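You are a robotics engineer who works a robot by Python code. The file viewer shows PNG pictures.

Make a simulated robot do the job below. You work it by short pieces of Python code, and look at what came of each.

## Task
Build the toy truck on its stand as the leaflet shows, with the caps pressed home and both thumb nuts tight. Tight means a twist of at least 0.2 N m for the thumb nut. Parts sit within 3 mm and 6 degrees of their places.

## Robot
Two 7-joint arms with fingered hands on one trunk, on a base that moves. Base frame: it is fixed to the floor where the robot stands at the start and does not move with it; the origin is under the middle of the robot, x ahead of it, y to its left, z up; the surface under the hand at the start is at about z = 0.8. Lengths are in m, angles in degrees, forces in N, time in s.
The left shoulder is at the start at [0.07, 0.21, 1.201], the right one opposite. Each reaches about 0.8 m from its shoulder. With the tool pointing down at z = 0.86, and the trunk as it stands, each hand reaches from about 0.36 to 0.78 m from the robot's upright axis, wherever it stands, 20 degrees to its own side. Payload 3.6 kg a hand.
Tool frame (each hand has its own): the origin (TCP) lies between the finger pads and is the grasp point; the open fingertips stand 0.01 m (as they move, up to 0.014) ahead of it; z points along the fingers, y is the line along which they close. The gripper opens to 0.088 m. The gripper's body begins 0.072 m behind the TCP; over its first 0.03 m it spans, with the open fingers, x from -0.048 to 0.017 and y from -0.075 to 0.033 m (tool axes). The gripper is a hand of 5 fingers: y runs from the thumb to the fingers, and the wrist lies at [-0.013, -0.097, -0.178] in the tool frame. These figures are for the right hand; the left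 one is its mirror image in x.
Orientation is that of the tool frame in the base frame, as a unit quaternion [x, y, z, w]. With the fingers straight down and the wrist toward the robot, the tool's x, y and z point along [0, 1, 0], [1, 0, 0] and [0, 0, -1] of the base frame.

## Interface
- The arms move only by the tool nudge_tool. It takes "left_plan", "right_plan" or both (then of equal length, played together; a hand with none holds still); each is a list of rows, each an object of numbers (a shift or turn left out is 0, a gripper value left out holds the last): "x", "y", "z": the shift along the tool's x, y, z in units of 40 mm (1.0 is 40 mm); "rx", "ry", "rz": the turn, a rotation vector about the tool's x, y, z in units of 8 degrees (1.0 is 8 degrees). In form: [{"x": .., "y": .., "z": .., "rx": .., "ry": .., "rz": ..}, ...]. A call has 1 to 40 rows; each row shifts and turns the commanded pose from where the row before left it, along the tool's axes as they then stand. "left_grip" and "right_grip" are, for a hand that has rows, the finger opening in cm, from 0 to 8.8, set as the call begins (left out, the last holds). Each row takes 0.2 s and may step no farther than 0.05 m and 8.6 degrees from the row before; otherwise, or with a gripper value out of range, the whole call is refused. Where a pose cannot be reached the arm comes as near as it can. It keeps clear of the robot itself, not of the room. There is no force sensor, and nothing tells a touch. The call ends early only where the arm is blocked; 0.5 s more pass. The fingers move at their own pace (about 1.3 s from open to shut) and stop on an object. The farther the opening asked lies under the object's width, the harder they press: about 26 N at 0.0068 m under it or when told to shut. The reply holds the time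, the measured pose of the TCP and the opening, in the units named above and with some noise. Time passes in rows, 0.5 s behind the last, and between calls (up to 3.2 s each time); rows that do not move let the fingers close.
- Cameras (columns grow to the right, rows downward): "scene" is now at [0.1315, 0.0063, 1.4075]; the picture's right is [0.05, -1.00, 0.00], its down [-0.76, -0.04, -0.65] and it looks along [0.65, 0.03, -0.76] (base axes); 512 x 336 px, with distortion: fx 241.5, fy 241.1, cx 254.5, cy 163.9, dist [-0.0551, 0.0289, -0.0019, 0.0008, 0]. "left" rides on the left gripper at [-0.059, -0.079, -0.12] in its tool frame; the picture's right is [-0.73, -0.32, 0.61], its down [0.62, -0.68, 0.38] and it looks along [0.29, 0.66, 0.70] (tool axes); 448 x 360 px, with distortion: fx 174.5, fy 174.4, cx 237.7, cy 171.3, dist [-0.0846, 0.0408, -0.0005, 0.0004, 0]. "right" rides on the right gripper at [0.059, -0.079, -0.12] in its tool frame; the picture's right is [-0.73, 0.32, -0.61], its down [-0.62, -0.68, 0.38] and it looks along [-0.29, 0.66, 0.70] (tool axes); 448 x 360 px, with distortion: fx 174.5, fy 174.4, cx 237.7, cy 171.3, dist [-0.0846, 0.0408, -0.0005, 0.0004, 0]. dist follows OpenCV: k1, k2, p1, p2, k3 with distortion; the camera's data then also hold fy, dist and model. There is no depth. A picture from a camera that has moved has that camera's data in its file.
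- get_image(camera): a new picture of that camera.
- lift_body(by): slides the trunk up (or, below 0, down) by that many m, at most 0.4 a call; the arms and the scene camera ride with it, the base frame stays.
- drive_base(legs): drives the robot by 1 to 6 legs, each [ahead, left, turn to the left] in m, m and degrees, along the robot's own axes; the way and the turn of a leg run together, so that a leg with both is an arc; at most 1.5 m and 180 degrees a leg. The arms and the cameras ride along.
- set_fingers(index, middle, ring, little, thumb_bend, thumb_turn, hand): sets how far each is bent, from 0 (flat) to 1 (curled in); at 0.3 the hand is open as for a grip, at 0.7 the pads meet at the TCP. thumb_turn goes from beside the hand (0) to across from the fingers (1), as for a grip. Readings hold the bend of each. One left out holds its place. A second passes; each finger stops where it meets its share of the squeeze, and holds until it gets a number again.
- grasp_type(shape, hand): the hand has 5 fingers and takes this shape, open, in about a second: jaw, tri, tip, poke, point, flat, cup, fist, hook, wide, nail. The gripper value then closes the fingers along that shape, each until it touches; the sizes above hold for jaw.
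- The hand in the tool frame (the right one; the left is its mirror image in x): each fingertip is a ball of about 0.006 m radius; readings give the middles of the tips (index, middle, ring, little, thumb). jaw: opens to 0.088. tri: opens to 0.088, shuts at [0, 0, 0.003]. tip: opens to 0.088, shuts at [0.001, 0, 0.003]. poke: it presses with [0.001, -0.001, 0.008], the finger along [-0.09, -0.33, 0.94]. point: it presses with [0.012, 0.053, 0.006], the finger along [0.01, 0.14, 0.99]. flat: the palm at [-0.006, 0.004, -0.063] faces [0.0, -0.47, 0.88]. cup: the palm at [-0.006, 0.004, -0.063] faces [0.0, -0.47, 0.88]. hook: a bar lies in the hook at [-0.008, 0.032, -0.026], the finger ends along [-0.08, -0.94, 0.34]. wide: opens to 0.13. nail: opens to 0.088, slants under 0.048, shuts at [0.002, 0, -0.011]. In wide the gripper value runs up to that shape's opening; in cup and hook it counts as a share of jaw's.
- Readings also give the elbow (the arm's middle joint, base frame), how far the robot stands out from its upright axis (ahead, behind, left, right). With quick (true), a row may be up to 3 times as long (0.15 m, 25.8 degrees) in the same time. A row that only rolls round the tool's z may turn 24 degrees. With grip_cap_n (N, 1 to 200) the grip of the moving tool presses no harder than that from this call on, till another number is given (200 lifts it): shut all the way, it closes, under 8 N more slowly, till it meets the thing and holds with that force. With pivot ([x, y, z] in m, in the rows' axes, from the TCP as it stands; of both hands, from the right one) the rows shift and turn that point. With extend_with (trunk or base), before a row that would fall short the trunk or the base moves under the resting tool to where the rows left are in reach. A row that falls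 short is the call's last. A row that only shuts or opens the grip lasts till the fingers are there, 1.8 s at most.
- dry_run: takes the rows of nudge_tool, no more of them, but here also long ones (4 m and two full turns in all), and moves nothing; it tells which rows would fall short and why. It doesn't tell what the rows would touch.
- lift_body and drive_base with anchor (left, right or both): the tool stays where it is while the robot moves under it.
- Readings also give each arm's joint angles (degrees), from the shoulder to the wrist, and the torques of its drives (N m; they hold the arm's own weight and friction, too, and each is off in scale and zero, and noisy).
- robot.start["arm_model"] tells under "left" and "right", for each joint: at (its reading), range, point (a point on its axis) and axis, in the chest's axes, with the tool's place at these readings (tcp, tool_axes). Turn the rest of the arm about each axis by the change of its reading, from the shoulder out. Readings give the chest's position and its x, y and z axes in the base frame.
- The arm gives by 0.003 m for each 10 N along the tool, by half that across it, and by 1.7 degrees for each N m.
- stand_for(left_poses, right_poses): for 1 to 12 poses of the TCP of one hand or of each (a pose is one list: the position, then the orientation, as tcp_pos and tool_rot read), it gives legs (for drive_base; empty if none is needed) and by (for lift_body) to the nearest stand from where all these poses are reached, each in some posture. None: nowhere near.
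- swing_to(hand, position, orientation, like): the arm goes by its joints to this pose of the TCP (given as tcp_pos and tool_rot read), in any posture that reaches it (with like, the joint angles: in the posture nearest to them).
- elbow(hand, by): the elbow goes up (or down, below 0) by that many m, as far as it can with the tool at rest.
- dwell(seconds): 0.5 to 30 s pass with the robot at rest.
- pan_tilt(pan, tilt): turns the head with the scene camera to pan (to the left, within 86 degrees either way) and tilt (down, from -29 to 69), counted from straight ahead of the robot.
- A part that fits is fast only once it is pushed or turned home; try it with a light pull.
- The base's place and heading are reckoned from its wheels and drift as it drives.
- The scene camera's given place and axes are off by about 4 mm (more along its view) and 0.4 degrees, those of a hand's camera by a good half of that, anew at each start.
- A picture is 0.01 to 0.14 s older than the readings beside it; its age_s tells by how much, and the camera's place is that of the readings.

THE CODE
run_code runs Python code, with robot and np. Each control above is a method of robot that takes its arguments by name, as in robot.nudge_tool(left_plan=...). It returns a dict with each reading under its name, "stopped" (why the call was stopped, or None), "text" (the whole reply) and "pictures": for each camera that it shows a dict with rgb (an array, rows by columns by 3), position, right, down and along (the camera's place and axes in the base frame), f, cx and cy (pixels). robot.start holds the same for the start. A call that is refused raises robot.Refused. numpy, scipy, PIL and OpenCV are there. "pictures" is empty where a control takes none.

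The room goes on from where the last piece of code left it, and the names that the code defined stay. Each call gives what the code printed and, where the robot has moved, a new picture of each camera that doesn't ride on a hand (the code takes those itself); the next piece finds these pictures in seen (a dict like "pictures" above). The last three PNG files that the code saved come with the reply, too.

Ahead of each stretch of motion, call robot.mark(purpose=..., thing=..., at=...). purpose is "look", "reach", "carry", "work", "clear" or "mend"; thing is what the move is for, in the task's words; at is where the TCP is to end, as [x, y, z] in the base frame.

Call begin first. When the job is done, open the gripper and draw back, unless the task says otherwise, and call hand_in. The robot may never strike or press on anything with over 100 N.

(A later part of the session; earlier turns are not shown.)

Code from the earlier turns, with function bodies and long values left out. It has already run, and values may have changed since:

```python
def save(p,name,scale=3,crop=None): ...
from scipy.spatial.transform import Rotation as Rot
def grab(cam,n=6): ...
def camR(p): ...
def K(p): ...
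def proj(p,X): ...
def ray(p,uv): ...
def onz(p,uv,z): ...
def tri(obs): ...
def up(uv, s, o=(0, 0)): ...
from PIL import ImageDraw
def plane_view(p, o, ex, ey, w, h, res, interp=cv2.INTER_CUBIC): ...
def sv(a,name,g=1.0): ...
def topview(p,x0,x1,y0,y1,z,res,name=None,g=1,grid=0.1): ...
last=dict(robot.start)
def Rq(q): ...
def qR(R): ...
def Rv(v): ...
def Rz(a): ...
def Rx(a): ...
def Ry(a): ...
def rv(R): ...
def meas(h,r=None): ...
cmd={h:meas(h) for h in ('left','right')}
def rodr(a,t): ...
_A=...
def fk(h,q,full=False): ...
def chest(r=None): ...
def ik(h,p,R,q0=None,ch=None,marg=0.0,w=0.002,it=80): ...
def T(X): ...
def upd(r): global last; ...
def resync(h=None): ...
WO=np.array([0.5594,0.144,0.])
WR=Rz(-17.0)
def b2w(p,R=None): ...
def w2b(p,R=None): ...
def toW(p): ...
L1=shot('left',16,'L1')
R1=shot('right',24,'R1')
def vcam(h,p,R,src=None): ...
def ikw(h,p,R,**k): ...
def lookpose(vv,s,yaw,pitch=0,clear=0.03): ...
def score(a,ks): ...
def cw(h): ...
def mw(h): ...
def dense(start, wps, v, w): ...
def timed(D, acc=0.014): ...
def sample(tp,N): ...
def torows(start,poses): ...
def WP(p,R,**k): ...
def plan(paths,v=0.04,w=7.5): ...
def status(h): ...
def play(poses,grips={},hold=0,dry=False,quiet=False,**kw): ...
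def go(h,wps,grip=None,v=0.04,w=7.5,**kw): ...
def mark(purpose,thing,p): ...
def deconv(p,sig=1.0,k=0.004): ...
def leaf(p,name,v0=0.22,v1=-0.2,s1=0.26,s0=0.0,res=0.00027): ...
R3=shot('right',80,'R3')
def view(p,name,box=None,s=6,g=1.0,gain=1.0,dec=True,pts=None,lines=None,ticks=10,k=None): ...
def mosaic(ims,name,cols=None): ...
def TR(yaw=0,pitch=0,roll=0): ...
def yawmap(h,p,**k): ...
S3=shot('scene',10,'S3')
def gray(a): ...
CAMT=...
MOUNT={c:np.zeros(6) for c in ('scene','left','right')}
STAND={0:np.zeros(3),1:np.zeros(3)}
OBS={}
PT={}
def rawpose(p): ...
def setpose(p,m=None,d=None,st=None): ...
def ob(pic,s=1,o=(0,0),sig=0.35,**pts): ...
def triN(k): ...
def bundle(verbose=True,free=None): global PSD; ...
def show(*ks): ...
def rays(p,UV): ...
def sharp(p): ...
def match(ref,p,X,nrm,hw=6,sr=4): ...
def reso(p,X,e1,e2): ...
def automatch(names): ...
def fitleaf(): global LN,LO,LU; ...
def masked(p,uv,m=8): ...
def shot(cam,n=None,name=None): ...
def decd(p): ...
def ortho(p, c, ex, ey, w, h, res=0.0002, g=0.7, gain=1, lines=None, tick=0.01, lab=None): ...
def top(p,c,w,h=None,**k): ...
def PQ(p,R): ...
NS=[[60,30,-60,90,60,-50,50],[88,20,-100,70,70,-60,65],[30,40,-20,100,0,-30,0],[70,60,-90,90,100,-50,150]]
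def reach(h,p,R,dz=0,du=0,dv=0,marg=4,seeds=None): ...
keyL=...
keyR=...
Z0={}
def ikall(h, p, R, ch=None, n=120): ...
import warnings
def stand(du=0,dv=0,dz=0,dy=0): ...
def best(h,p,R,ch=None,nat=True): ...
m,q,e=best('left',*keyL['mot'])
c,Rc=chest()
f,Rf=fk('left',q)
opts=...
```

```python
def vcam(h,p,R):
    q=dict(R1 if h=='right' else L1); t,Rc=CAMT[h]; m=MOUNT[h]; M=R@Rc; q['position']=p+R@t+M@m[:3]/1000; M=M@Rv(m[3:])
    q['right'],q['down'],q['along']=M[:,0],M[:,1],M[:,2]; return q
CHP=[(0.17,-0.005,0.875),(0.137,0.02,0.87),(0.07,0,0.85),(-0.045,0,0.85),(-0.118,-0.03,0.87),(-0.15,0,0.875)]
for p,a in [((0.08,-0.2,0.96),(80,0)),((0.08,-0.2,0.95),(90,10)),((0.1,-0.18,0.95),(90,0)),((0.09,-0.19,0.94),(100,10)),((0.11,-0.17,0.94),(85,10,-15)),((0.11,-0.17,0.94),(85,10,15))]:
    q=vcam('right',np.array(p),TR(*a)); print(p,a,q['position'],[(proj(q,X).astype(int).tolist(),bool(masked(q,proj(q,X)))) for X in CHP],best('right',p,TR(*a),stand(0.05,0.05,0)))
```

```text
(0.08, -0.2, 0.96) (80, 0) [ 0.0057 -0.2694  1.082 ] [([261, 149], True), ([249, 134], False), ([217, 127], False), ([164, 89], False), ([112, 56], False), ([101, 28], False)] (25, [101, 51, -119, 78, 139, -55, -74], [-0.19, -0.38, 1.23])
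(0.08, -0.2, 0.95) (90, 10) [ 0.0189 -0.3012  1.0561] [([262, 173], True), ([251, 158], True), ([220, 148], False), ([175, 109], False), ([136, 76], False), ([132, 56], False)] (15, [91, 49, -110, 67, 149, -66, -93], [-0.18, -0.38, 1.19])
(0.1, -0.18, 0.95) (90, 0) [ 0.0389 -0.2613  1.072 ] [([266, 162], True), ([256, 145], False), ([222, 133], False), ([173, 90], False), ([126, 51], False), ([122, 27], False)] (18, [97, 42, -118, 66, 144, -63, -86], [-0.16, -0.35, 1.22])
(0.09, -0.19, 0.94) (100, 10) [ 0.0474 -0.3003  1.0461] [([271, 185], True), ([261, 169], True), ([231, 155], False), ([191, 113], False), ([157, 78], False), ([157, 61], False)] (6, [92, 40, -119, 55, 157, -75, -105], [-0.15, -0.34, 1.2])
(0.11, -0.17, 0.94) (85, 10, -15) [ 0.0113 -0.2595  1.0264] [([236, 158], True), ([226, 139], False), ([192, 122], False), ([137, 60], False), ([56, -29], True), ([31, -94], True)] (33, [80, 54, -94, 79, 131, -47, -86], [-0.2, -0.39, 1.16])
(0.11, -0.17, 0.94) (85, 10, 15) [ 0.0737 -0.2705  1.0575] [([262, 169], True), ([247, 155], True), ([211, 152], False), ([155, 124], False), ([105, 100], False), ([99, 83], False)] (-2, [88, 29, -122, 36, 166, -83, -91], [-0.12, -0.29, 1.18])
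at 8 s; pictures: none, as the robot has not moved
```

```python
BIAS={'left':[], 'right':[]}
def learn(h,pic=None,a=0.5):
    # pull the tracked command towards the readings (free air only)
    p,R=meas(h)
    if pic is not None:
        c,Rc=pic['rp']; Rt=Rc@CAMT[h][1].T; p,R=w2b(c-Rt@CAMT[h][0],Rt)
    cmd[h]=(cmd[h][0]+a*(p-cmd[h][0]),Rv(a*rv(R@cmd[h][1].T))@cmd[h][1])
learn('right',R3,0.9)
pk=np.array([0.02,-0.25,0.955])
mark('reach','servo',pk)
go('right',[WP((0.12,-0.19,0.965),TR(20),r=0.06),WP(pk,TR(70))],grip=5.0)
c0=(np.array(last['robot x, y, heading']),chest())
mark('reach','rear bumper',(-0.07,0.46,1.128))
r=upd(robot.drive_base(legs=[[0.05,0.05,0]])); resync()
print(last['robot x, y, heading'],c0[0],last['chest position'],last['stands out'],mw('right')[0],mw('left')[0])
CUR=2; STAND[2]=np.zeros(3)
S4=shot('scene',8,'S4'); R4=shot('right',40,'R4'); L4=shot('left',40,'L4')
automatch(['S4','R4','L4']); bundle(['S4','R4','L4'])
view(R4,'r.png',s=3,g=0.7,ticks=20)
hv=np.array([-0.023,0.487,0.885]); m,q1,e=best('left',hv,TR(-88)); print(m,q1,e)
q0=np.array(last['left_joint angles']); c,Rc=chest()
for t in np.linspace(0,1,9):
    f,Rf,pts,_=fk('left',q0+(np.array(q1)-q0)*t,True); print(b2w(Rc@f+c),b2w(Rc@pts[3]+c),(WR.T@Rc@Rf)[:,2])
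```

```text
right tcp [ 0.0195 -0.2506  0.9544] err mm [-0.5 -0.6 -0.6] deg [-0.  -0.1 -0.2] w 0.0513 q [82.9, 58.9, -92.1, 87.2, 115.6, -55.6, -52.9]
[0.1293, 0.3305, -17.7] [  0.0617   0.2983 -17.7   ] [0.1293, 0.3316, 1.2013] [0.598, 0.267, 0.58, 0.522] [ 0.0716 -0.201   0.9543] [-0.0724  0.462   1.1288]
scene [ 5.21 -1.42 -4.17  0.15  0.2  -0.29] +- [1.5  1.75 1.76 0.12 0.1  0.12]
left [ 0.95  1.13  3.48 -0.12 -0.03 -0.17] +- [1.36 1.34 1.67 0.13 0.11 0.12]
right [ 0.2  -1.1  -2.04  0.03  0.21  0.48] +- [0.97 0.85 1.45 0.08 0.08 0.12]
{0: array([-0.3 , -2.77, -0.33]), 2: array([ 0.03, -0.8 ,  0.08])}
S4 51 med 0.08 [-0.14 -0.02  0.21  0.   -0.01 -0.  ] []
R4 23 med 0.08 [ 0.09  0.11  0.08  0.04 -0.   -0.02] []
L4 18 med 0.12 [-0.   -0.1  -0.17  0.04  0.02  0.02] []
13 [98, 70, -129, 71, 145, -68, -110] [-0.27, 0.54, 1.2]
[-0.0751  0.4603  1.1295] [-0.4183  0.5684  1.1811] [ 0.      0.0011 -1.    ]
[-0.0728  0.4519  1.0782] [-0.4064  0.5666  1.1587] [-0.1245 -0.0711 -0.9897]
[-0.0674  0.4325  1.0319] [-0.3875  0.5634  1.1399] [-0.2047 -0.1279 -0.9704]
[-0.0599  0.4082  0.9917] [-0.3632  0.5588  1.1278] [-0.2475 -0.1659 -0.9546]
[-0.0518  0.3867  0.9573] [-0.3361  0.5536  1.1245] [-0.2591 -0.185  -0.948 ]
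[-0.0436  0.3767  0.928 ] [-0.3097  0.5485  1.1309] [-0.2412 -0.1834 -0.953 ]
[-0.0347  0.3864  0.9045] [-0.2873  0.5443  1.147 ] [-0.1913 -0.1571 -0.9689]
[-0.025   0.422   0.8903] [-0.2724  0.5417  1.1714] [-0.1057 -0.0997 -0.9894]
[-0.0175  0.4857  0.8913] [-0.2675  0.5411  1.2016] [ 0.0147 -0.0039 -0.9999]
at 14 s; pictures: scene, r.png
```

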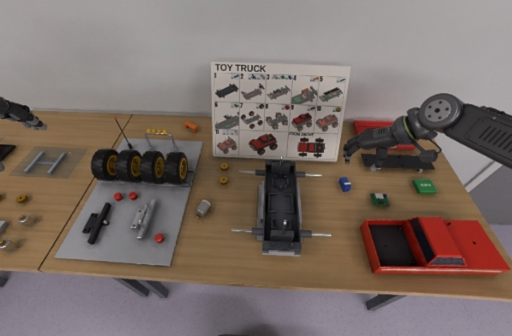

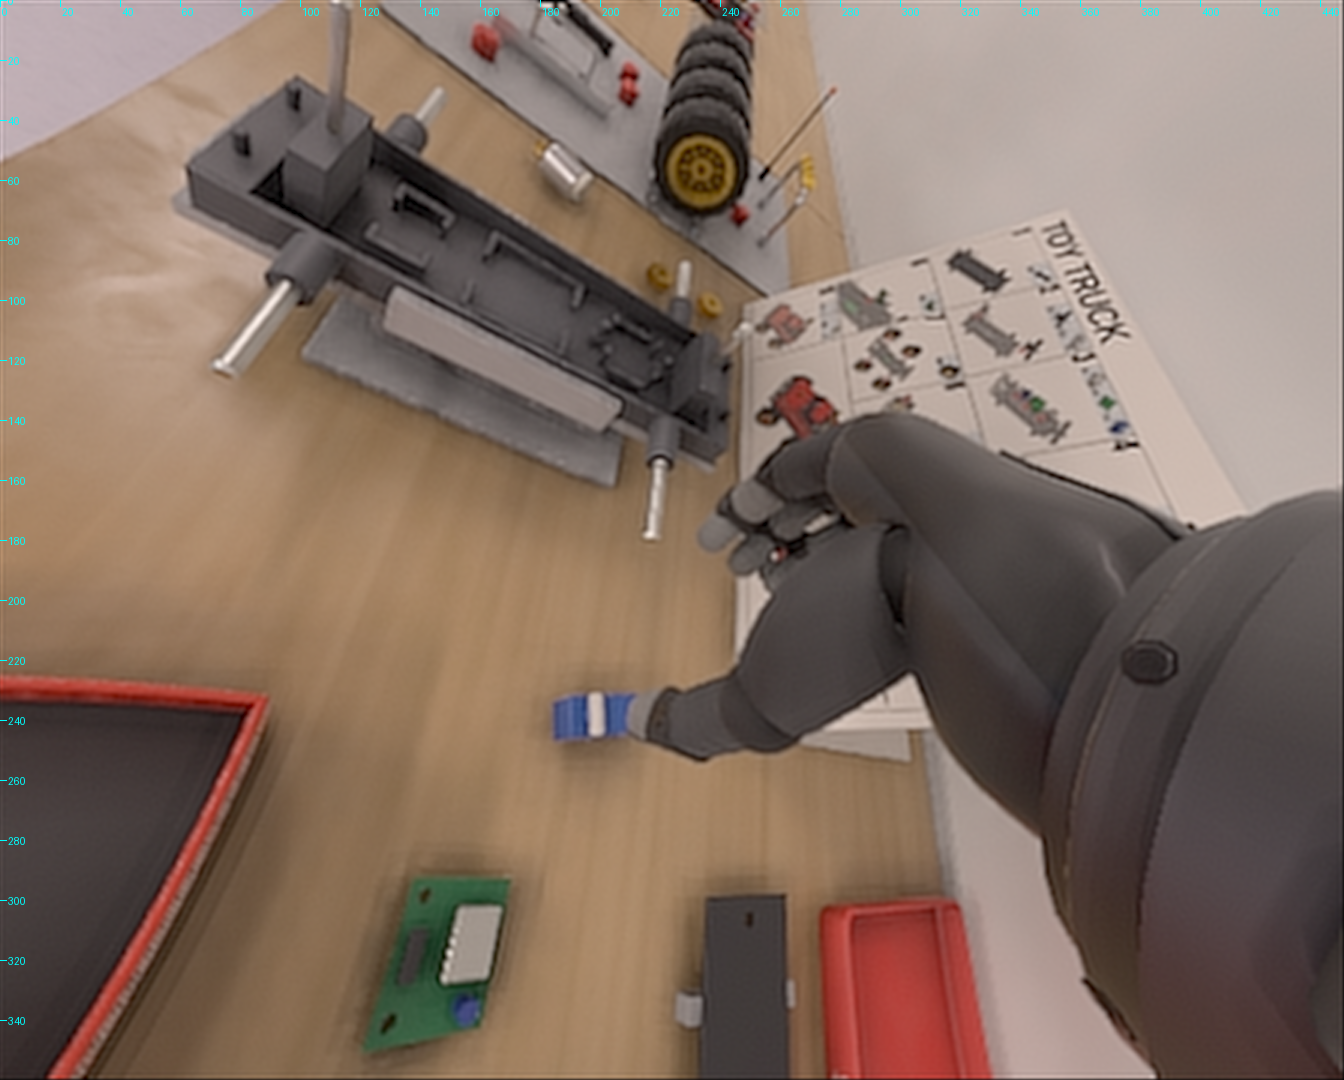

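```python
def toB(p,R):
    # calibrated W -> this stand's odometry W
    s=STAND[CUR]; Z=Rz(-s[2]); return Z@(np.asarray(p,float)-[s[0]/1000,s[1]/1000,0]),Z@R
def frB(p,R):
    s=STAND[CUR]; Z=Rz(s[2]); return Z@p+[s[0]/1000,s[1]/1000,0],Z@R
def cw(h): return frB(*b2w(*cmd[h]))
def mw(h): return frB(*b2w(*meas(h)))
def play(poses,grips={},hold=0,dry=False,quiet=False,**kw):
    N=len(next(iter(poses.values()))); poses={h:list(P)+[P[-1]]*hold for h,P in poses.items()}; N+=hold
    if dry:
        st=max(1,int(np.ceil(N/40)))
        r=robot.dry_run(**{h+'_plan':torows(cw(h),P[::-1][::st][::-1]) for h,P in poses.items()}); print(N,'rows:',r['text'].split('\n')[0] if 'every row' in r['text'] else r['text']); return r
    nch=int(np.ceil(N/40)); idx=np.linspace(0,N,nch+1).round().astype(int)
    for a,b in zip(idx[:-1],idx[1:]):
        args={h+'_plan':torows(cw(h),P[a:b]) for h,P in poses.items()}
        for h,g in grips.items():
            if g is not None: args[h+'_grip']=float(g)
        r=upd(robot.nudge_tool(**args,**kw))
        for h,P in poses.items(): cmd[h]=w2b(*toB(*P[b-1]))
        if r.get('stopped'):
            print(r['text'][:600])
            for h in poses: status(h); resync(h)
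            raise RuntimeError('stopped')
    if not quiet:
        for h in poses: status(h)
    return r
def swing(h,p,R,like=None):
    pb,Rb=w2b(*toB(p,R)); a=dict(hand=h,position=[float(x) for x in pb],orientation=[float(x) for x in qR(Rb)])
    if like is not None: a['like']=[float(x) for x in like]
    r=upd(robot.swing_to(**a)); cmd[h]=(pb,Rb); status(h); return r
def tips(h): print(last[h+'_shape'],last[h+'_grip_width'],'bend',last[h+'_bend'],'tips',np.round(np.array(last[h+'_fingertips'])*1000,1).tolist())
learn('right',R4,1.0)
mark('reach','rear bumper',hv)
upd(robot.grasp_type(shape='tri',hand='left')); tips('left')
r=swing('left',hv,TR(-88),like=[85,65,-120,70,145,-66,-112]); print(r['t'])
L5=shot('left',40,'L5'); S5=shot('scene',6,'S5')
automatch(['S5','L5'])
view(L5,'l.png',s=3,g=0.8,ticks=20)
```

```text
tri 0.0862 bend [0.31, 0.3, 0.93, 0.92, 0.3, 0.97] tips [[-7.2, 48.6, 1.9], [6.3, 49.8, 3.0], [20.5, -5.4, -43.8], [31.0, -8.5, -46.6], [0.2, -50.3, 0.8]]
left tcp [-0.022   0.487   0.8861] err mm [1.  0.  1.1] deg [-0.1 -0.  -0.1] w 0.0862 q [84.0, 73.3, -109.1, 72.2, 136.0, -70.8, -105.2]
19.8
at 20 s; pictures: scene, l.png
```

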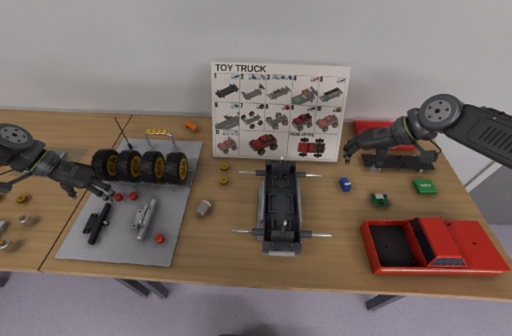

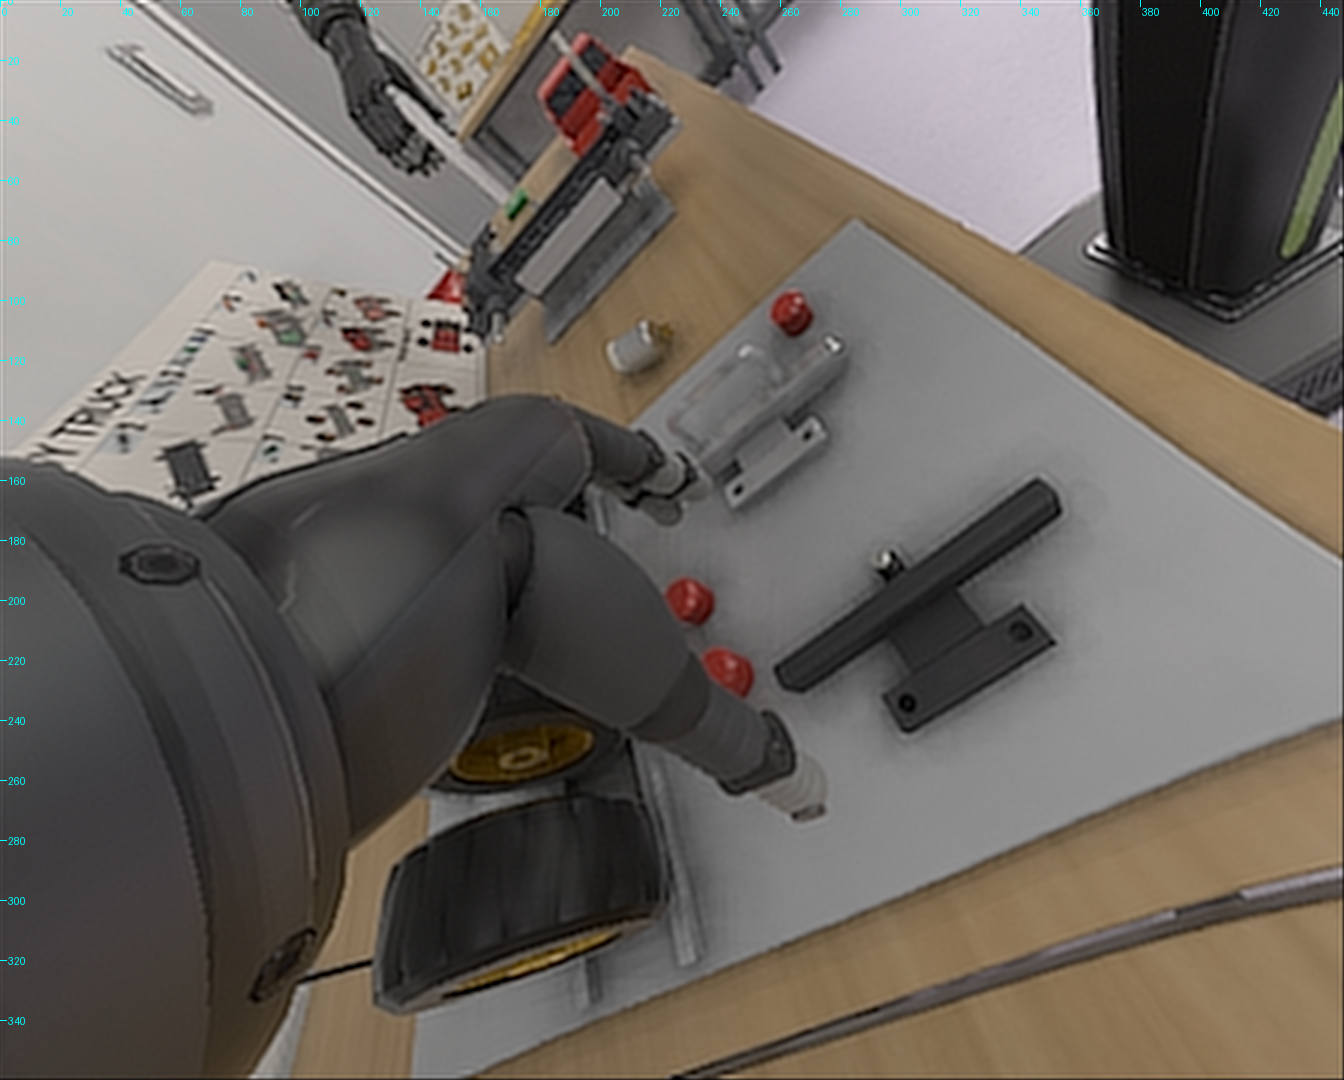

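```python
view(L5,'a.png',(250,150,360,250),10,g=0.6)
mosaic([view(L5,None,(210,65,300,175),8,g=1.0),view(L4,None,(280,190,380,300),8,g=0.7)],'b.png')
view(R4,'c.png',(55,0,255,165),7,g=0.7)
print([k for k in OBS if 'L5' in OBS[k]])
```

```text
['_L0_3', '_L1_1', '_L1_2', '_L1_4', '_L1_5', '_L2_1', '_L2_2', '_L2_3', '_L2_4', '_L2_5', '_L3_2', '_L3_3', '_L3_4', '_L3_6', '_L4_1', '_L4_2', '_L4_3', '_L4_4', '_L4_6', '_L4_7', '_L5_0', '_L5_1', '_L5_2', '_L5_3', '_L5_5', '_L5_6', '_L5_7', '_L5_8', '_L6_0', '_L6_1', '_L6_3', '_L6_4', '_L6_5', '_L1_3', '_L6_6']
at 20 s; pictures: a.png, b.png, c.png
```

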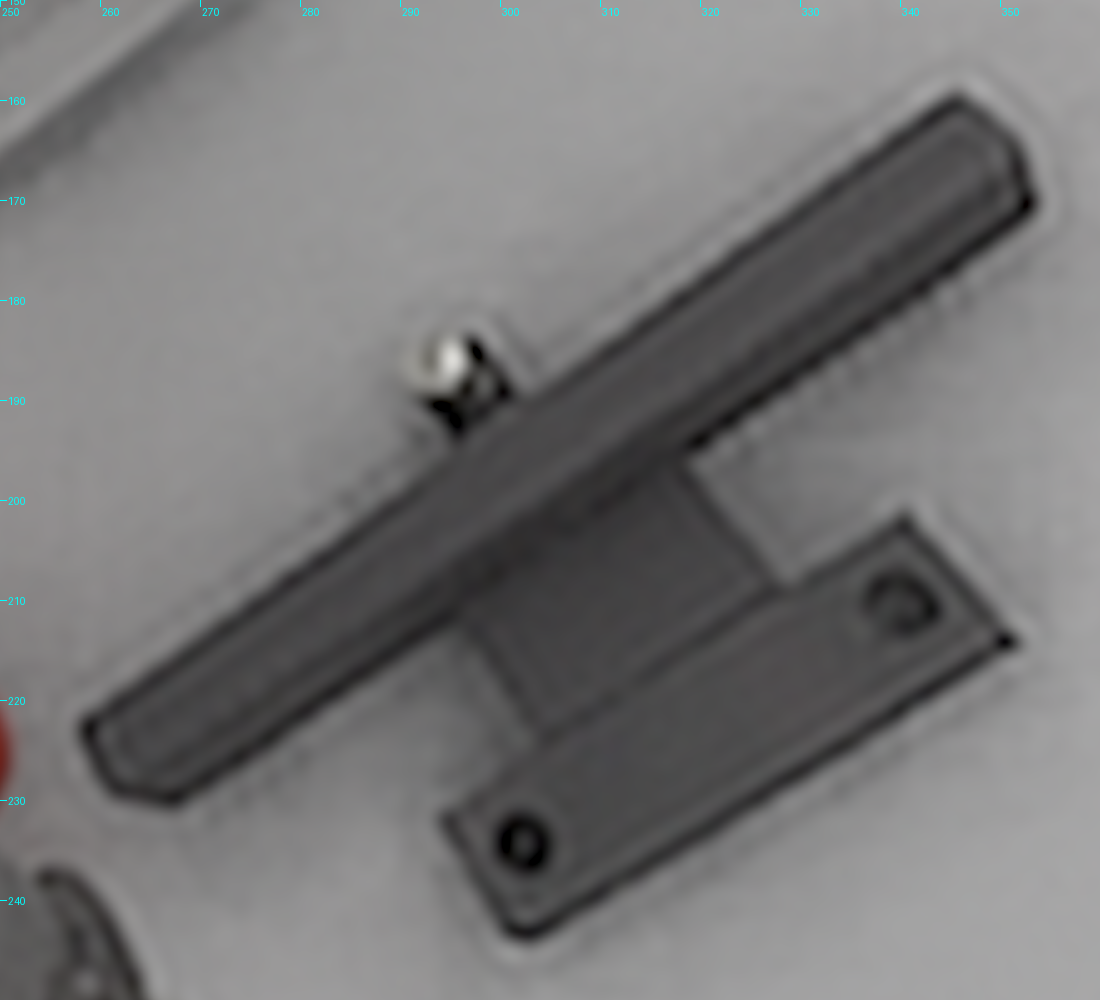

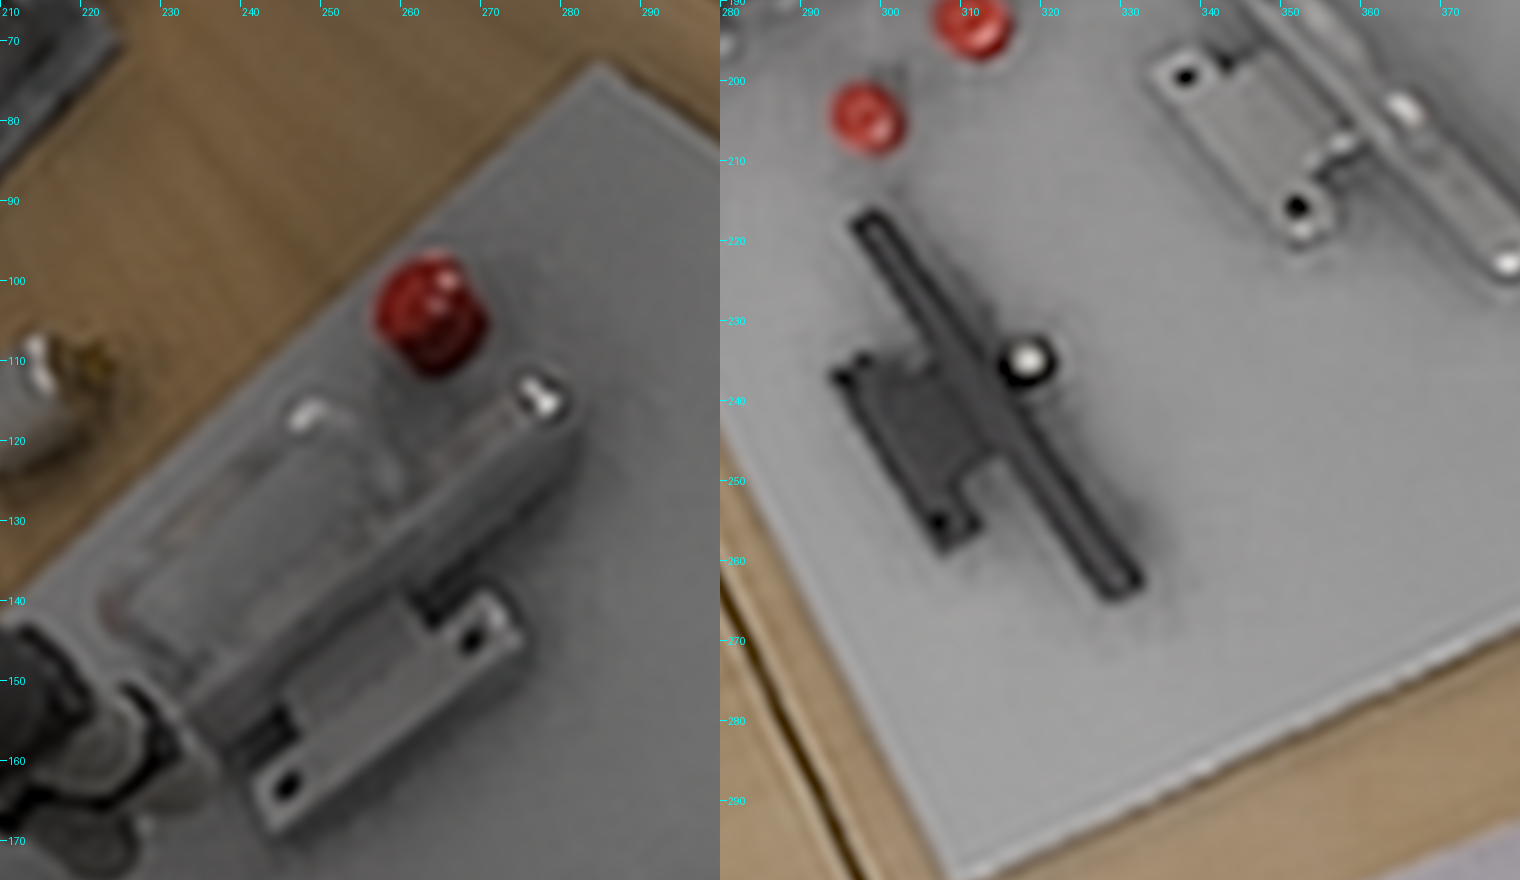

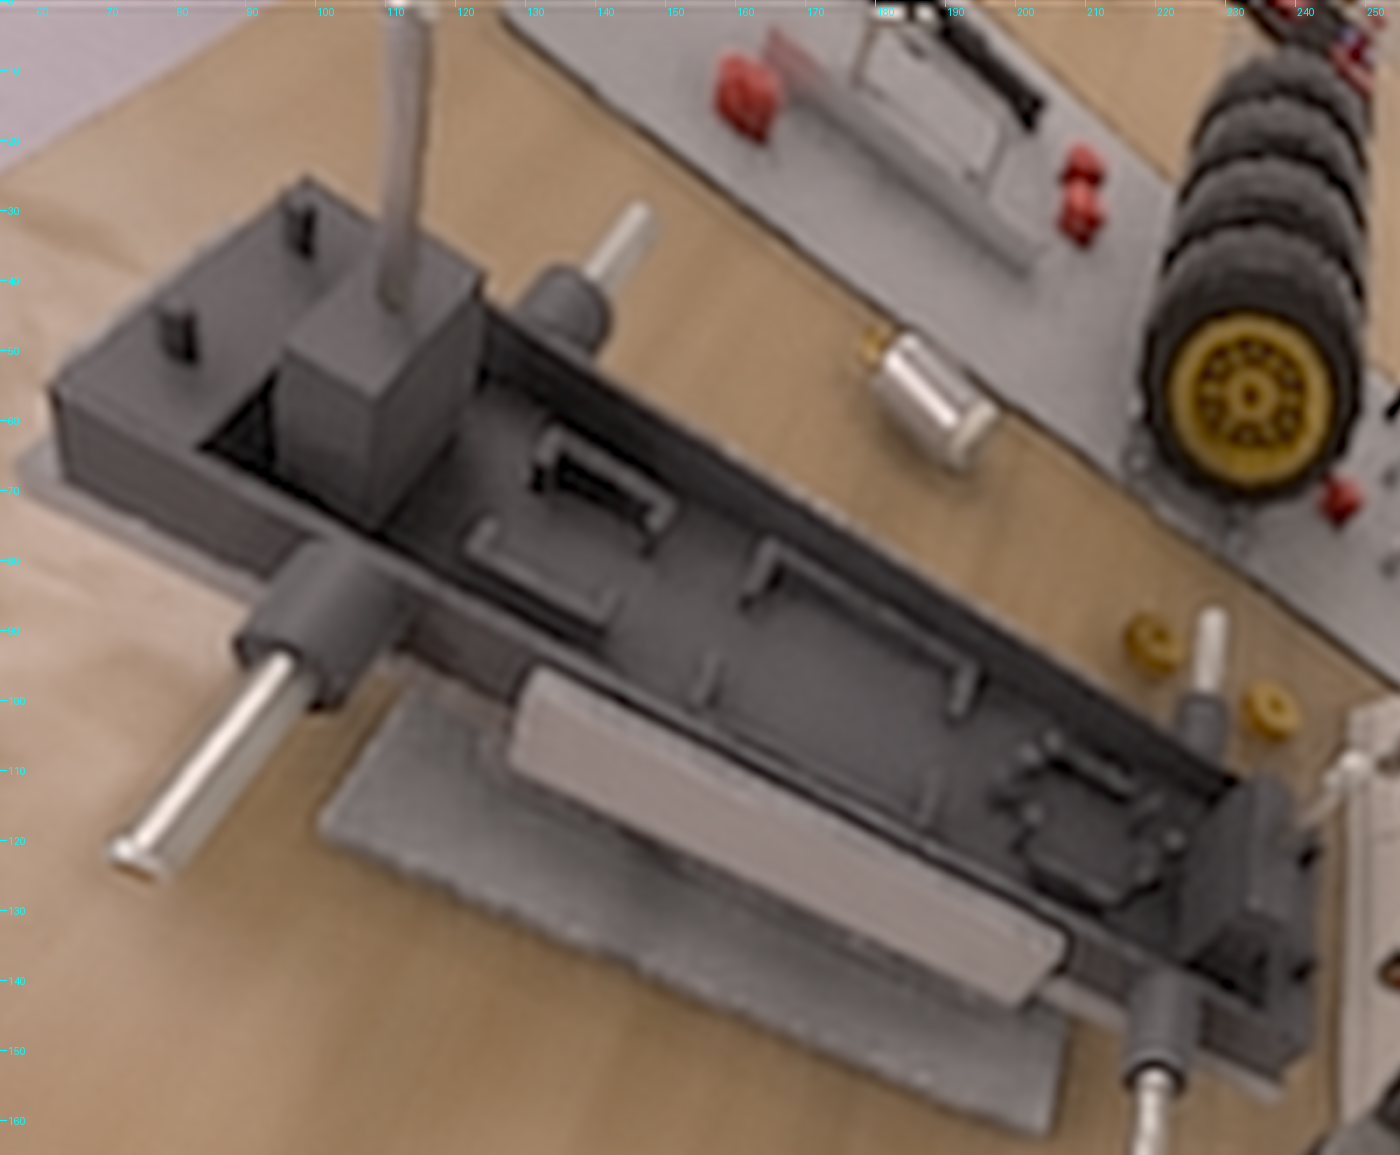

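```python
ob('L5',10,(250,150),rbh1=(523,842),rbh2=(901,604),ball=(440,362))
ob('L5',8,(210,65),fbh1=(287,787),fbh2=(471,639),matNR=(600,57))
ob('L4',8,(280,190),fbh1=(466,76),fbh2=(577,206),ball=(308,361))
ob('L1b',8,(255,165),ball=(269,495))
ob('S3',10,(65,170),sig=0.5,rbh1=(195,291),rbh2=(123,420),ball=(306,347))
ob('R4',7,(55,0),fpL=(301,203),fpR=(175,314),nut1=(1272,702),nut2=(1154,632),aFR=(135,864),aFL=(642,208),aRL=(1213,612),cFR=(50,386),cFL=(306,176),bFRn=(281,349),bFRf=(376,397),bFLf=(486,275),rpL=(1312,850),rpR=(1306,968))
ob('R2',8,(130,260),rpL=(480,230),rpR=(778,234),cRR=(900,176),bRLn=(418,502),bRRn=(815,492),bRRf=(822,358),bRLf=(432,362),studR=(672,482),clR=(592,594))
ob('R3',7,(0,240),rpL=(185,230),rpR=(645,228),bRRf=(606,373),bRRn=(538,521),clR=(165,722))
ob('S3',10,(205,135),sig=0.5,rpL=(519,124),rpR=(660,130),fpL=(470,874),fpR=(654,880),cFR=(738,932),cFL=(376,918),bFRn=(676,797),bFRf=(676,757),bFLf=(455,745),studR=(590,75),studF=(570,642))
ob('R1','L3',sig=0.6,studR=(517,641))
ob('S0','L3',sig=0.6,studR=(686,400),studF=(575,541))
ob('L0','L3',sig=0.6,studF=(1238,302))
for k in ('fbh1','fbh2'): PT.pop(k)
bundle()
show(*[k for k in PT if k[0]!='_'])
```

```text
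scene [ 5.83 -2.93 -3.11  0.05  0.16 -0.37] +- [1.21 1.5  1.44 0.1  0.09 0.07]
left [ 1.97  0.48  3.24 -0.21 -0.02 -0.23] +- [1.   0.87 1.19 0.08 0.06 0.07]
right [-0.1  -0.88 -2.1   0.04  0.2   0.41] +- [0.84 0.75 1.24 0.07 0.07 0.08]
{0: array([ 0.24, -2.15, -0.37]), 2: array([-0.35, -0.22,  0.01])}
L0 41 med 0.17 [-0.12  0.46  0.21  0.05  0.    0.05] []
L1 34 med 0.09 [ 0.   -0.2   0.02 -0.07 -0.01 -0.06] []
L1b 31 med 0.09 [-0.03 -0.08 -0.03 -0.05 -0.    0.02] []
L4 21 med 0.12 [ 0.19 -0.11 -0.18  0.03 -0.   -0.02] []
L5 41 med 0.10 [-0.14  0.18 -0.2   0.04 -0.03  0.04] []
R0 54 med 0.13 [ 0.19 -0.51  0.01 -0.03  0.01 -0.06] []
R1 53 med 0.08 [-0.08  0.27 -0.28  0.06  0.02  0.02] []
R2 49 med 0.10 [ 0.35 -0.38  0.43 -0.   -0.02  0.  ] [('aRL', [0.9, 0.9]), ('clR', [0.1, 1.2])]
R3 43 med 0.06 [-0.28  0.52 -0.44 -0.02  0.02  0.02] []
R4 37 med 0.13 [-0.11  0.07  0.37  0.06 -0.02 -0.02] [('rpR', [0.6, -1.5])]
S0 59 med 0.06 [-0.11  0.08  0.2   0.    0.01  0.01] [('matFR', [0.9, -0.5])]
S1 50 med 0.06 [-0.03  0.09  0.01 -0.    0.   -0.  ] []
S2 34 med 0.06 [ 0.11 -0.06 -0.13  0.    0.   -0.  ] []
S3 68 med 0.08 [-0.02 -0.23 -0.07  0.    0.   -0.  ] []
S4 51 med 0.07 [-0.06 -0.23  0.13 -0.01 -0.01 -0.  ] []
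S5 52 med 0.07 [ 0.18  0.    0.01 -0.   -0.01 -0.  ] []
nut1 [162.2 171.4 813.6] +- [0.7 0.7 1.6] 8
nut2 [106.2 165.7 814. ] +- [0.7 0.7 1.5] 8
aRL [101.6 114.3 864.3] +- [0.7 0.6 1.5] 8
aRR [ 101.  -125.9  863.1] +- [0.7 0.7 1.6] 7
aFL [-82.3 115.5 864.3] +- [0.8 0.8 1.6] 4
aFR [ -82.1 -125.5  863.4] +- [0.7 0.8 1.6] 5
matFR [278.8 263.  804.6] +- [1.5 1.  2. ] 6
matNR [-158.   266.1  805. ] +- [0.8 0.8 1.6] 5
matNL [-155.6  562.4  805.3] +- [1.1 1.9 2.7] 3
fbh1 [-17.2 387.7 813.2] +- [0.8 0.8 1.6] 4
fbh2 [-61.5 388.2 813.2] +- [0.8 0.8 1.6] 4
rbh1 [-39.1 516.3 813.3] +- [1.  0.9 2.2] 2
rbh2 [-83.1 515.1 813.6] +- [0.9 0.9 2.2] 2
ball [-59.7 469.  819.9] +- [0.9 0.8 1.7] 4
fpL [-116.1   17.9  879.2] +- [0.9 1.3 1.7] 2
fpR [-116.1  -27.2  878.5] +- [0.9 1.2 1.7] 2
cFR [-123.6  -47.8  869.1] +- [0.9 1.2 1.7] 2
cFL [-123.7   40.6  868.9] +- [0.9 1.4 1.7] 2
bFRn [-99.8 -32.5 888.5] +- [0.9 1.3 1.7] 2
bFRf [-86.8 -31.2 888.8] +- [0.8 1.3 1.7] 2
bFLf [-87.4  22.  886.5] +- [0.8 1.4 1.7] 2
rpL [136.5  17.  878.7] +- [0.6 0.6 1.6] 4
rpR [136.4 -27.2 878.5] +- [0.6 0.6 1.7] 4
bRRn [107.7 -31.7 888.2] +- [0.7 0.6 1.8] 2
bRRf [121.9 -31.8 889.5] +- [0.7 0.6 1.8] 2
studR [115.   -5.  921.6] +- [0.7 0.7 1.9] 4
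clR [ 93.5  -5.3 872.7] +- [0.7 0.7 2.1] 2
studF [-94.5  -5.1 949.3] +- [1.4 0.9 2.2] 3
at 20 s; pictures: none, as the robot has not moved
```

```python
def box(x0,x1,y0,y1,z0,z1):
    a=np.array([[x0,y0],[x1,y0],[x1,y1],[x0,y1],[x0,y0]],float)
    return [np.c_[a,[z0]*5]/1000,np.c_[a,[z1]*5]/1000]+[np.array([[x,y,z0],[x,y,z1]])/1000 for x,y in a[:4]]
def rect(x0,x1,y0,y1,z): return box(x0,x1,y0,y1,z,z)[:1]
def circ(c,r,ax=2,n=28):
    t=np.linspace(0,2*np.pi,n+1); a=np.zeros((n+1,3)); a[:,(ax+1)%3]=r*np.cos(t); a[:,(ax+2)%3]=r*np.sin(t); return [(a+np.array(c,float))/1000]
def seg(*P): return [np.array(P,float)/1000]
def put(M,p,R=np.eye(3),col=0): return [(L@R.T+p,col) for L in M]
def around(p,X,w,h=None):
    u=proj(p,X); h=h or w; return (u[0]-w/2,u[1]-h/2,u[0]+w/2,u[1]+h/2)
def vat(p,X,size=0.1,px=600,asp=1.0,**k):
    d=np.linalg.norm(np.asarray(X)-p['position']); c=((np.asarray(X)-p['position'])@p['along'])/d
    w=size/d*p['f']/c**1.5; im=view(p,None,around(p,X,w,w*asp),px/w,**k); ImageDraw.Draw(im).text((30,im.height-14),p.get('name',''),fill=(255,255,0)); return im
# bumper frame: x towards the bar, y along the holes, z up from the underside
RB=rect(-7,7,-29,29,8.3)+circ((0,22.2,8.3),3)+circ((0,-22.2,8.3),3)+box(24.5,35.5,-60,60,0,14)
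rb0=((PT['rbh1']+PT['rbh2'])/2*[1,1,0]+[0,0,0.805],Rz(-90+1.6))
mosaic([vat(P,rb0[0]+[0,-0.02,0.008],0.15,760,0.8,g=0.6,lines=put(RB,*rb0)) for P in (L5,S5,L4,S3)],'a.png',2)
```

```text
at 20 s; pictures: a.png
```

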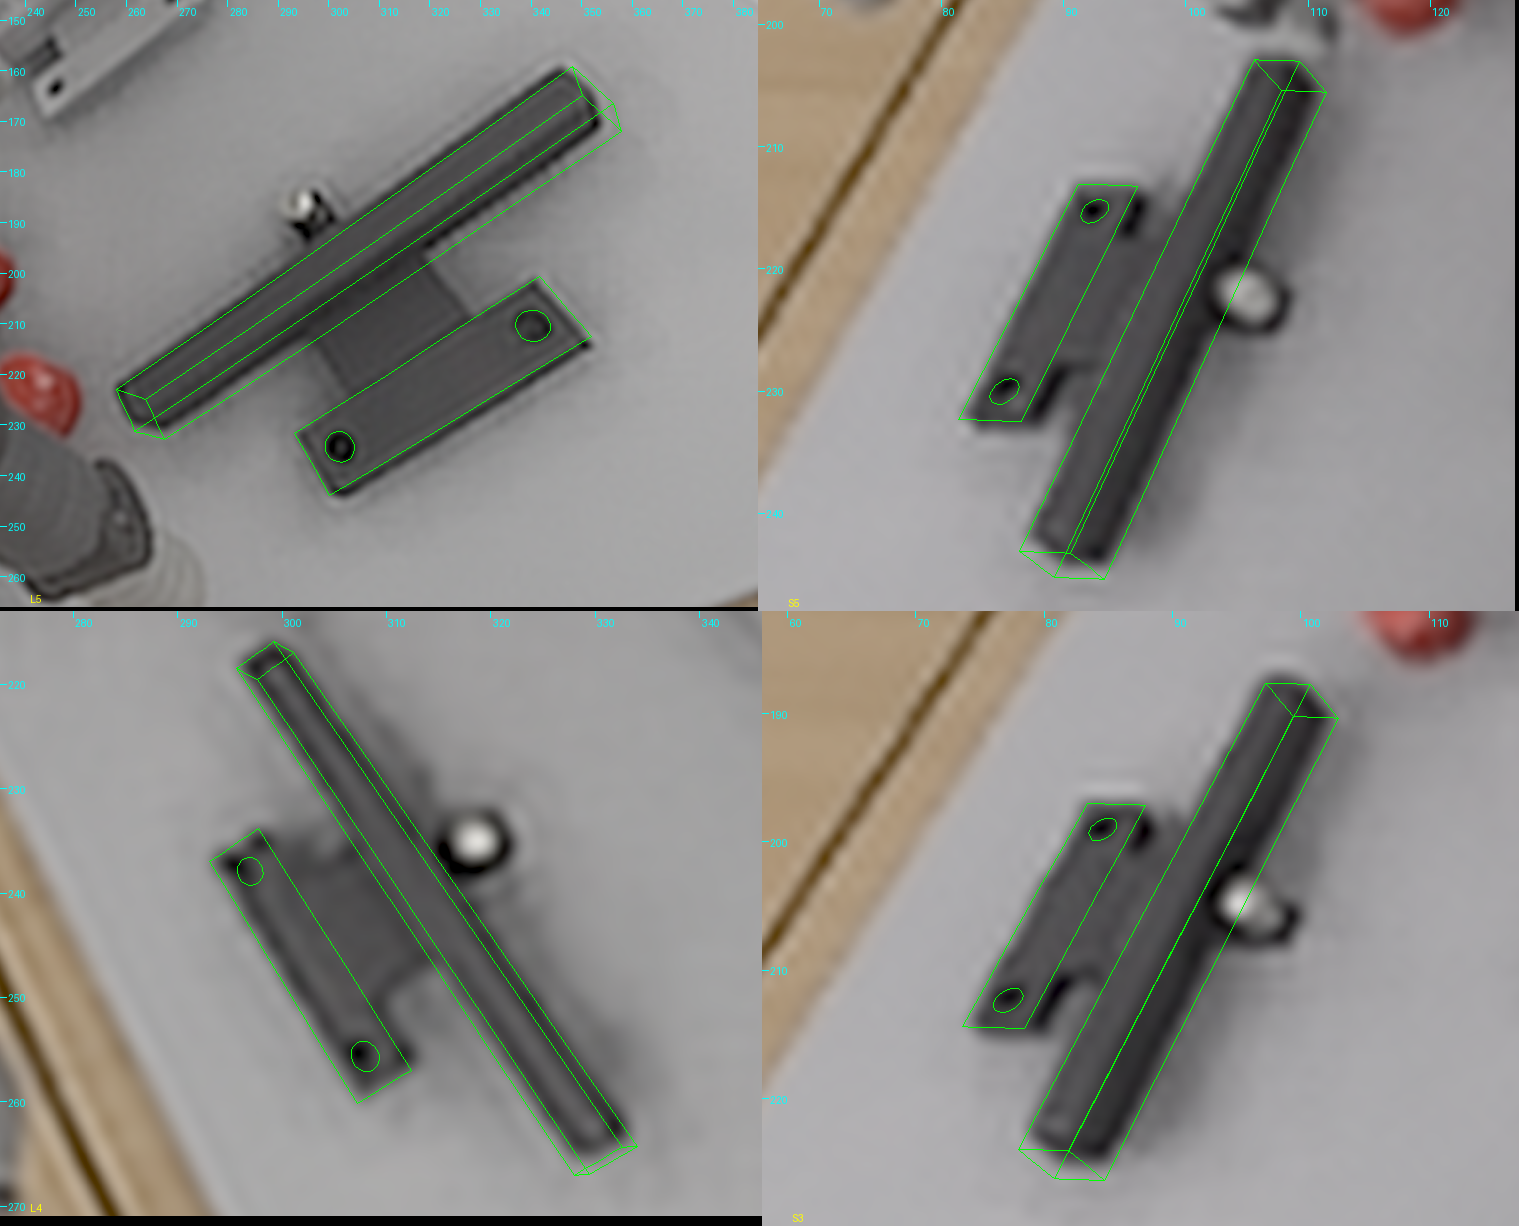

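```python
RB=rect(-7,7,-29,29,8.3)+circ((0,22.2,8.3),3)+circ((0,-22.2,8.3),3)+box(24.8,35.5,-59,59,0,15)
g=rb0[0]+rb0[1]@np.array([0.0301,0.038,0.0125]); print(g)
mark('reach','rear bumper',g)
go('left',[WP(g+[0,0,0.02],TR(-88.4),v=0.014),WP(g,TR(-88.4),v=0.008)],grip=2.6); tips('left')
L6=shot('left',24,'L6')
def handlines(h,p=None):
    t,R=mw(h) if p is None else p; T_=np.array(last[h+'_fingertips'])*1000
    return put(sum([circ(x,6,0,12)+circ(x,6,1,12)+circ(x,6,2,12) for x in T_[[0,1,4]]],[]),t,R,1)
S6=shot('scene',5,'S6')
mosaic([vat(P,g+[-0.02,0,0],0.13,760,0.9,g=0.6,lines=put(RB,*rb0)+handlines('left')) for P in (L6,S6)],'a.png',2)
```

```text
[-0.0223  0.4867  0.8175]
left tcp [-0.0232  0.4861  0.8178] err mm [-1.  -0.6  0.3] deg [-0.2 -0.   0.2] w 0.0248 q [76.0, 66.8, -112.4, 63.5, 143.4, -65.5, -114.5]
tri 0.0248 bend [0.58, 0.58, 0.95, 0.96, 0.59, 1.0] tips [[-7.0, 18.7, 2.1], [7.1, 19.4, 2.4], [20.6, -5.2, -46.3], [30.7, -7.1, -51.7], [-0.3, -20.1, 2.8]]
at 22 s; pictures: scene, a.png
```

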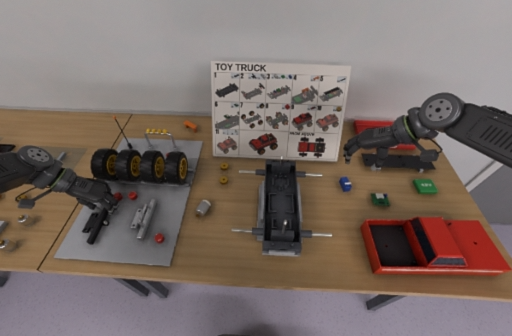

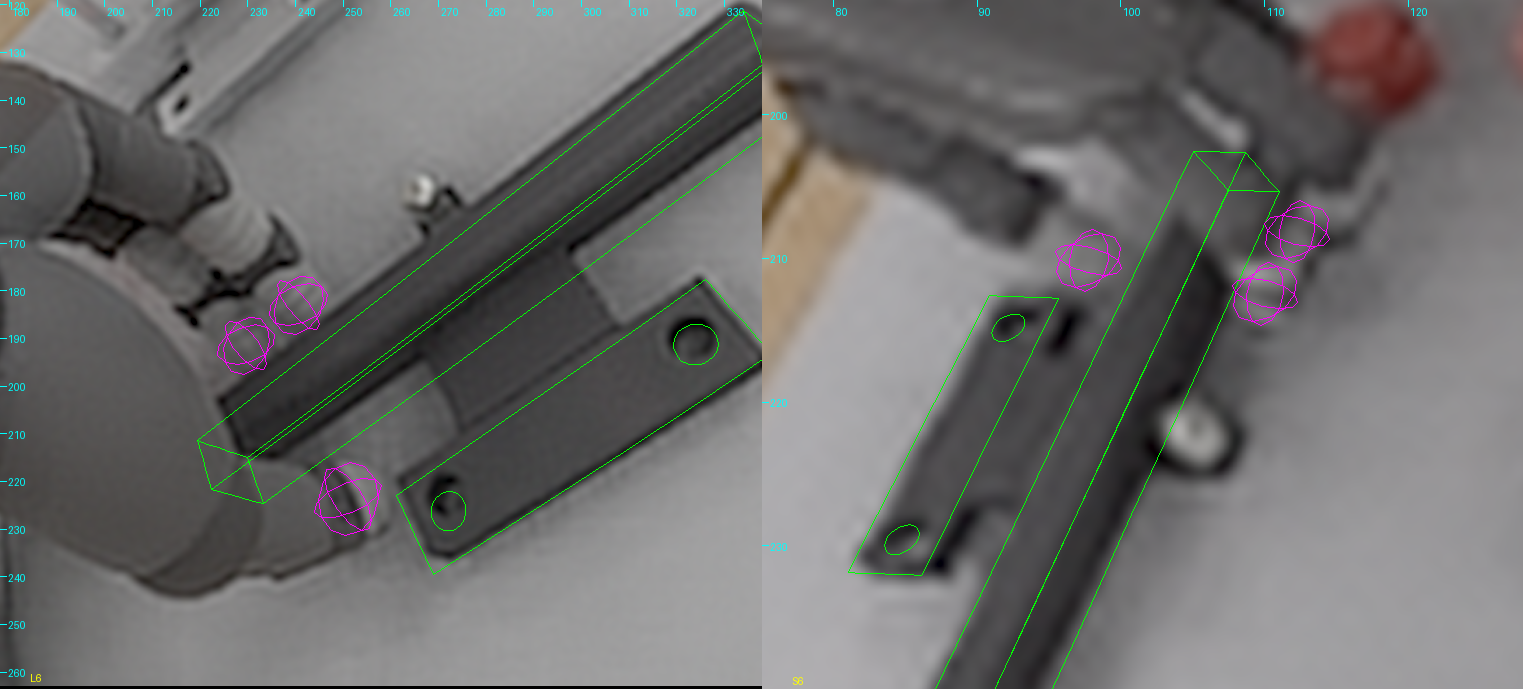

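```python
def grip(h,w,cap=None,rows=1):
    kw={} if cap is None else dict(grip_cap_n=cap)
    r=upd(robot.nudge_tool(**{h+'_plan':[{}]*rows,h+'_grip':float(w)},**kw)); status(h); tips(h); return r
grip('left',0,15)
L7=shot('left',24,'L7'); S7=shot('scene',5,'S7')
mosaic([view(L7,None,(210,105,360,255),6,g=0.6,lines=put(RB,*rb0)),vat(S7,g+[-0.035,0,0],0.13,600,1.3,g=0.6,lines=put(RB,*rb0))],'a.png',2)
```

```text
left tcp [-0.0232  0.486   0.8177] err mm [-0.9 -0.7  0.2] deg [-0.1 -0.   0.2] w 0.0056 q [76.0, 66.8, -112.4, 63.5, 143.3, -65.5, -114.6]
tri 0.0056 bend [0.66, 0.66, 0.99, 1.0, 0.69, 1.0] tips [[-7.0, 10.0, 2.8], [7.5, 10.3, 2.9], [21.4, -6.1, -50.6], [30.5, -6.4, -56.0], [0.8, -8.3, 2.7]]
at 23 s; pictures: scene, a.png
```

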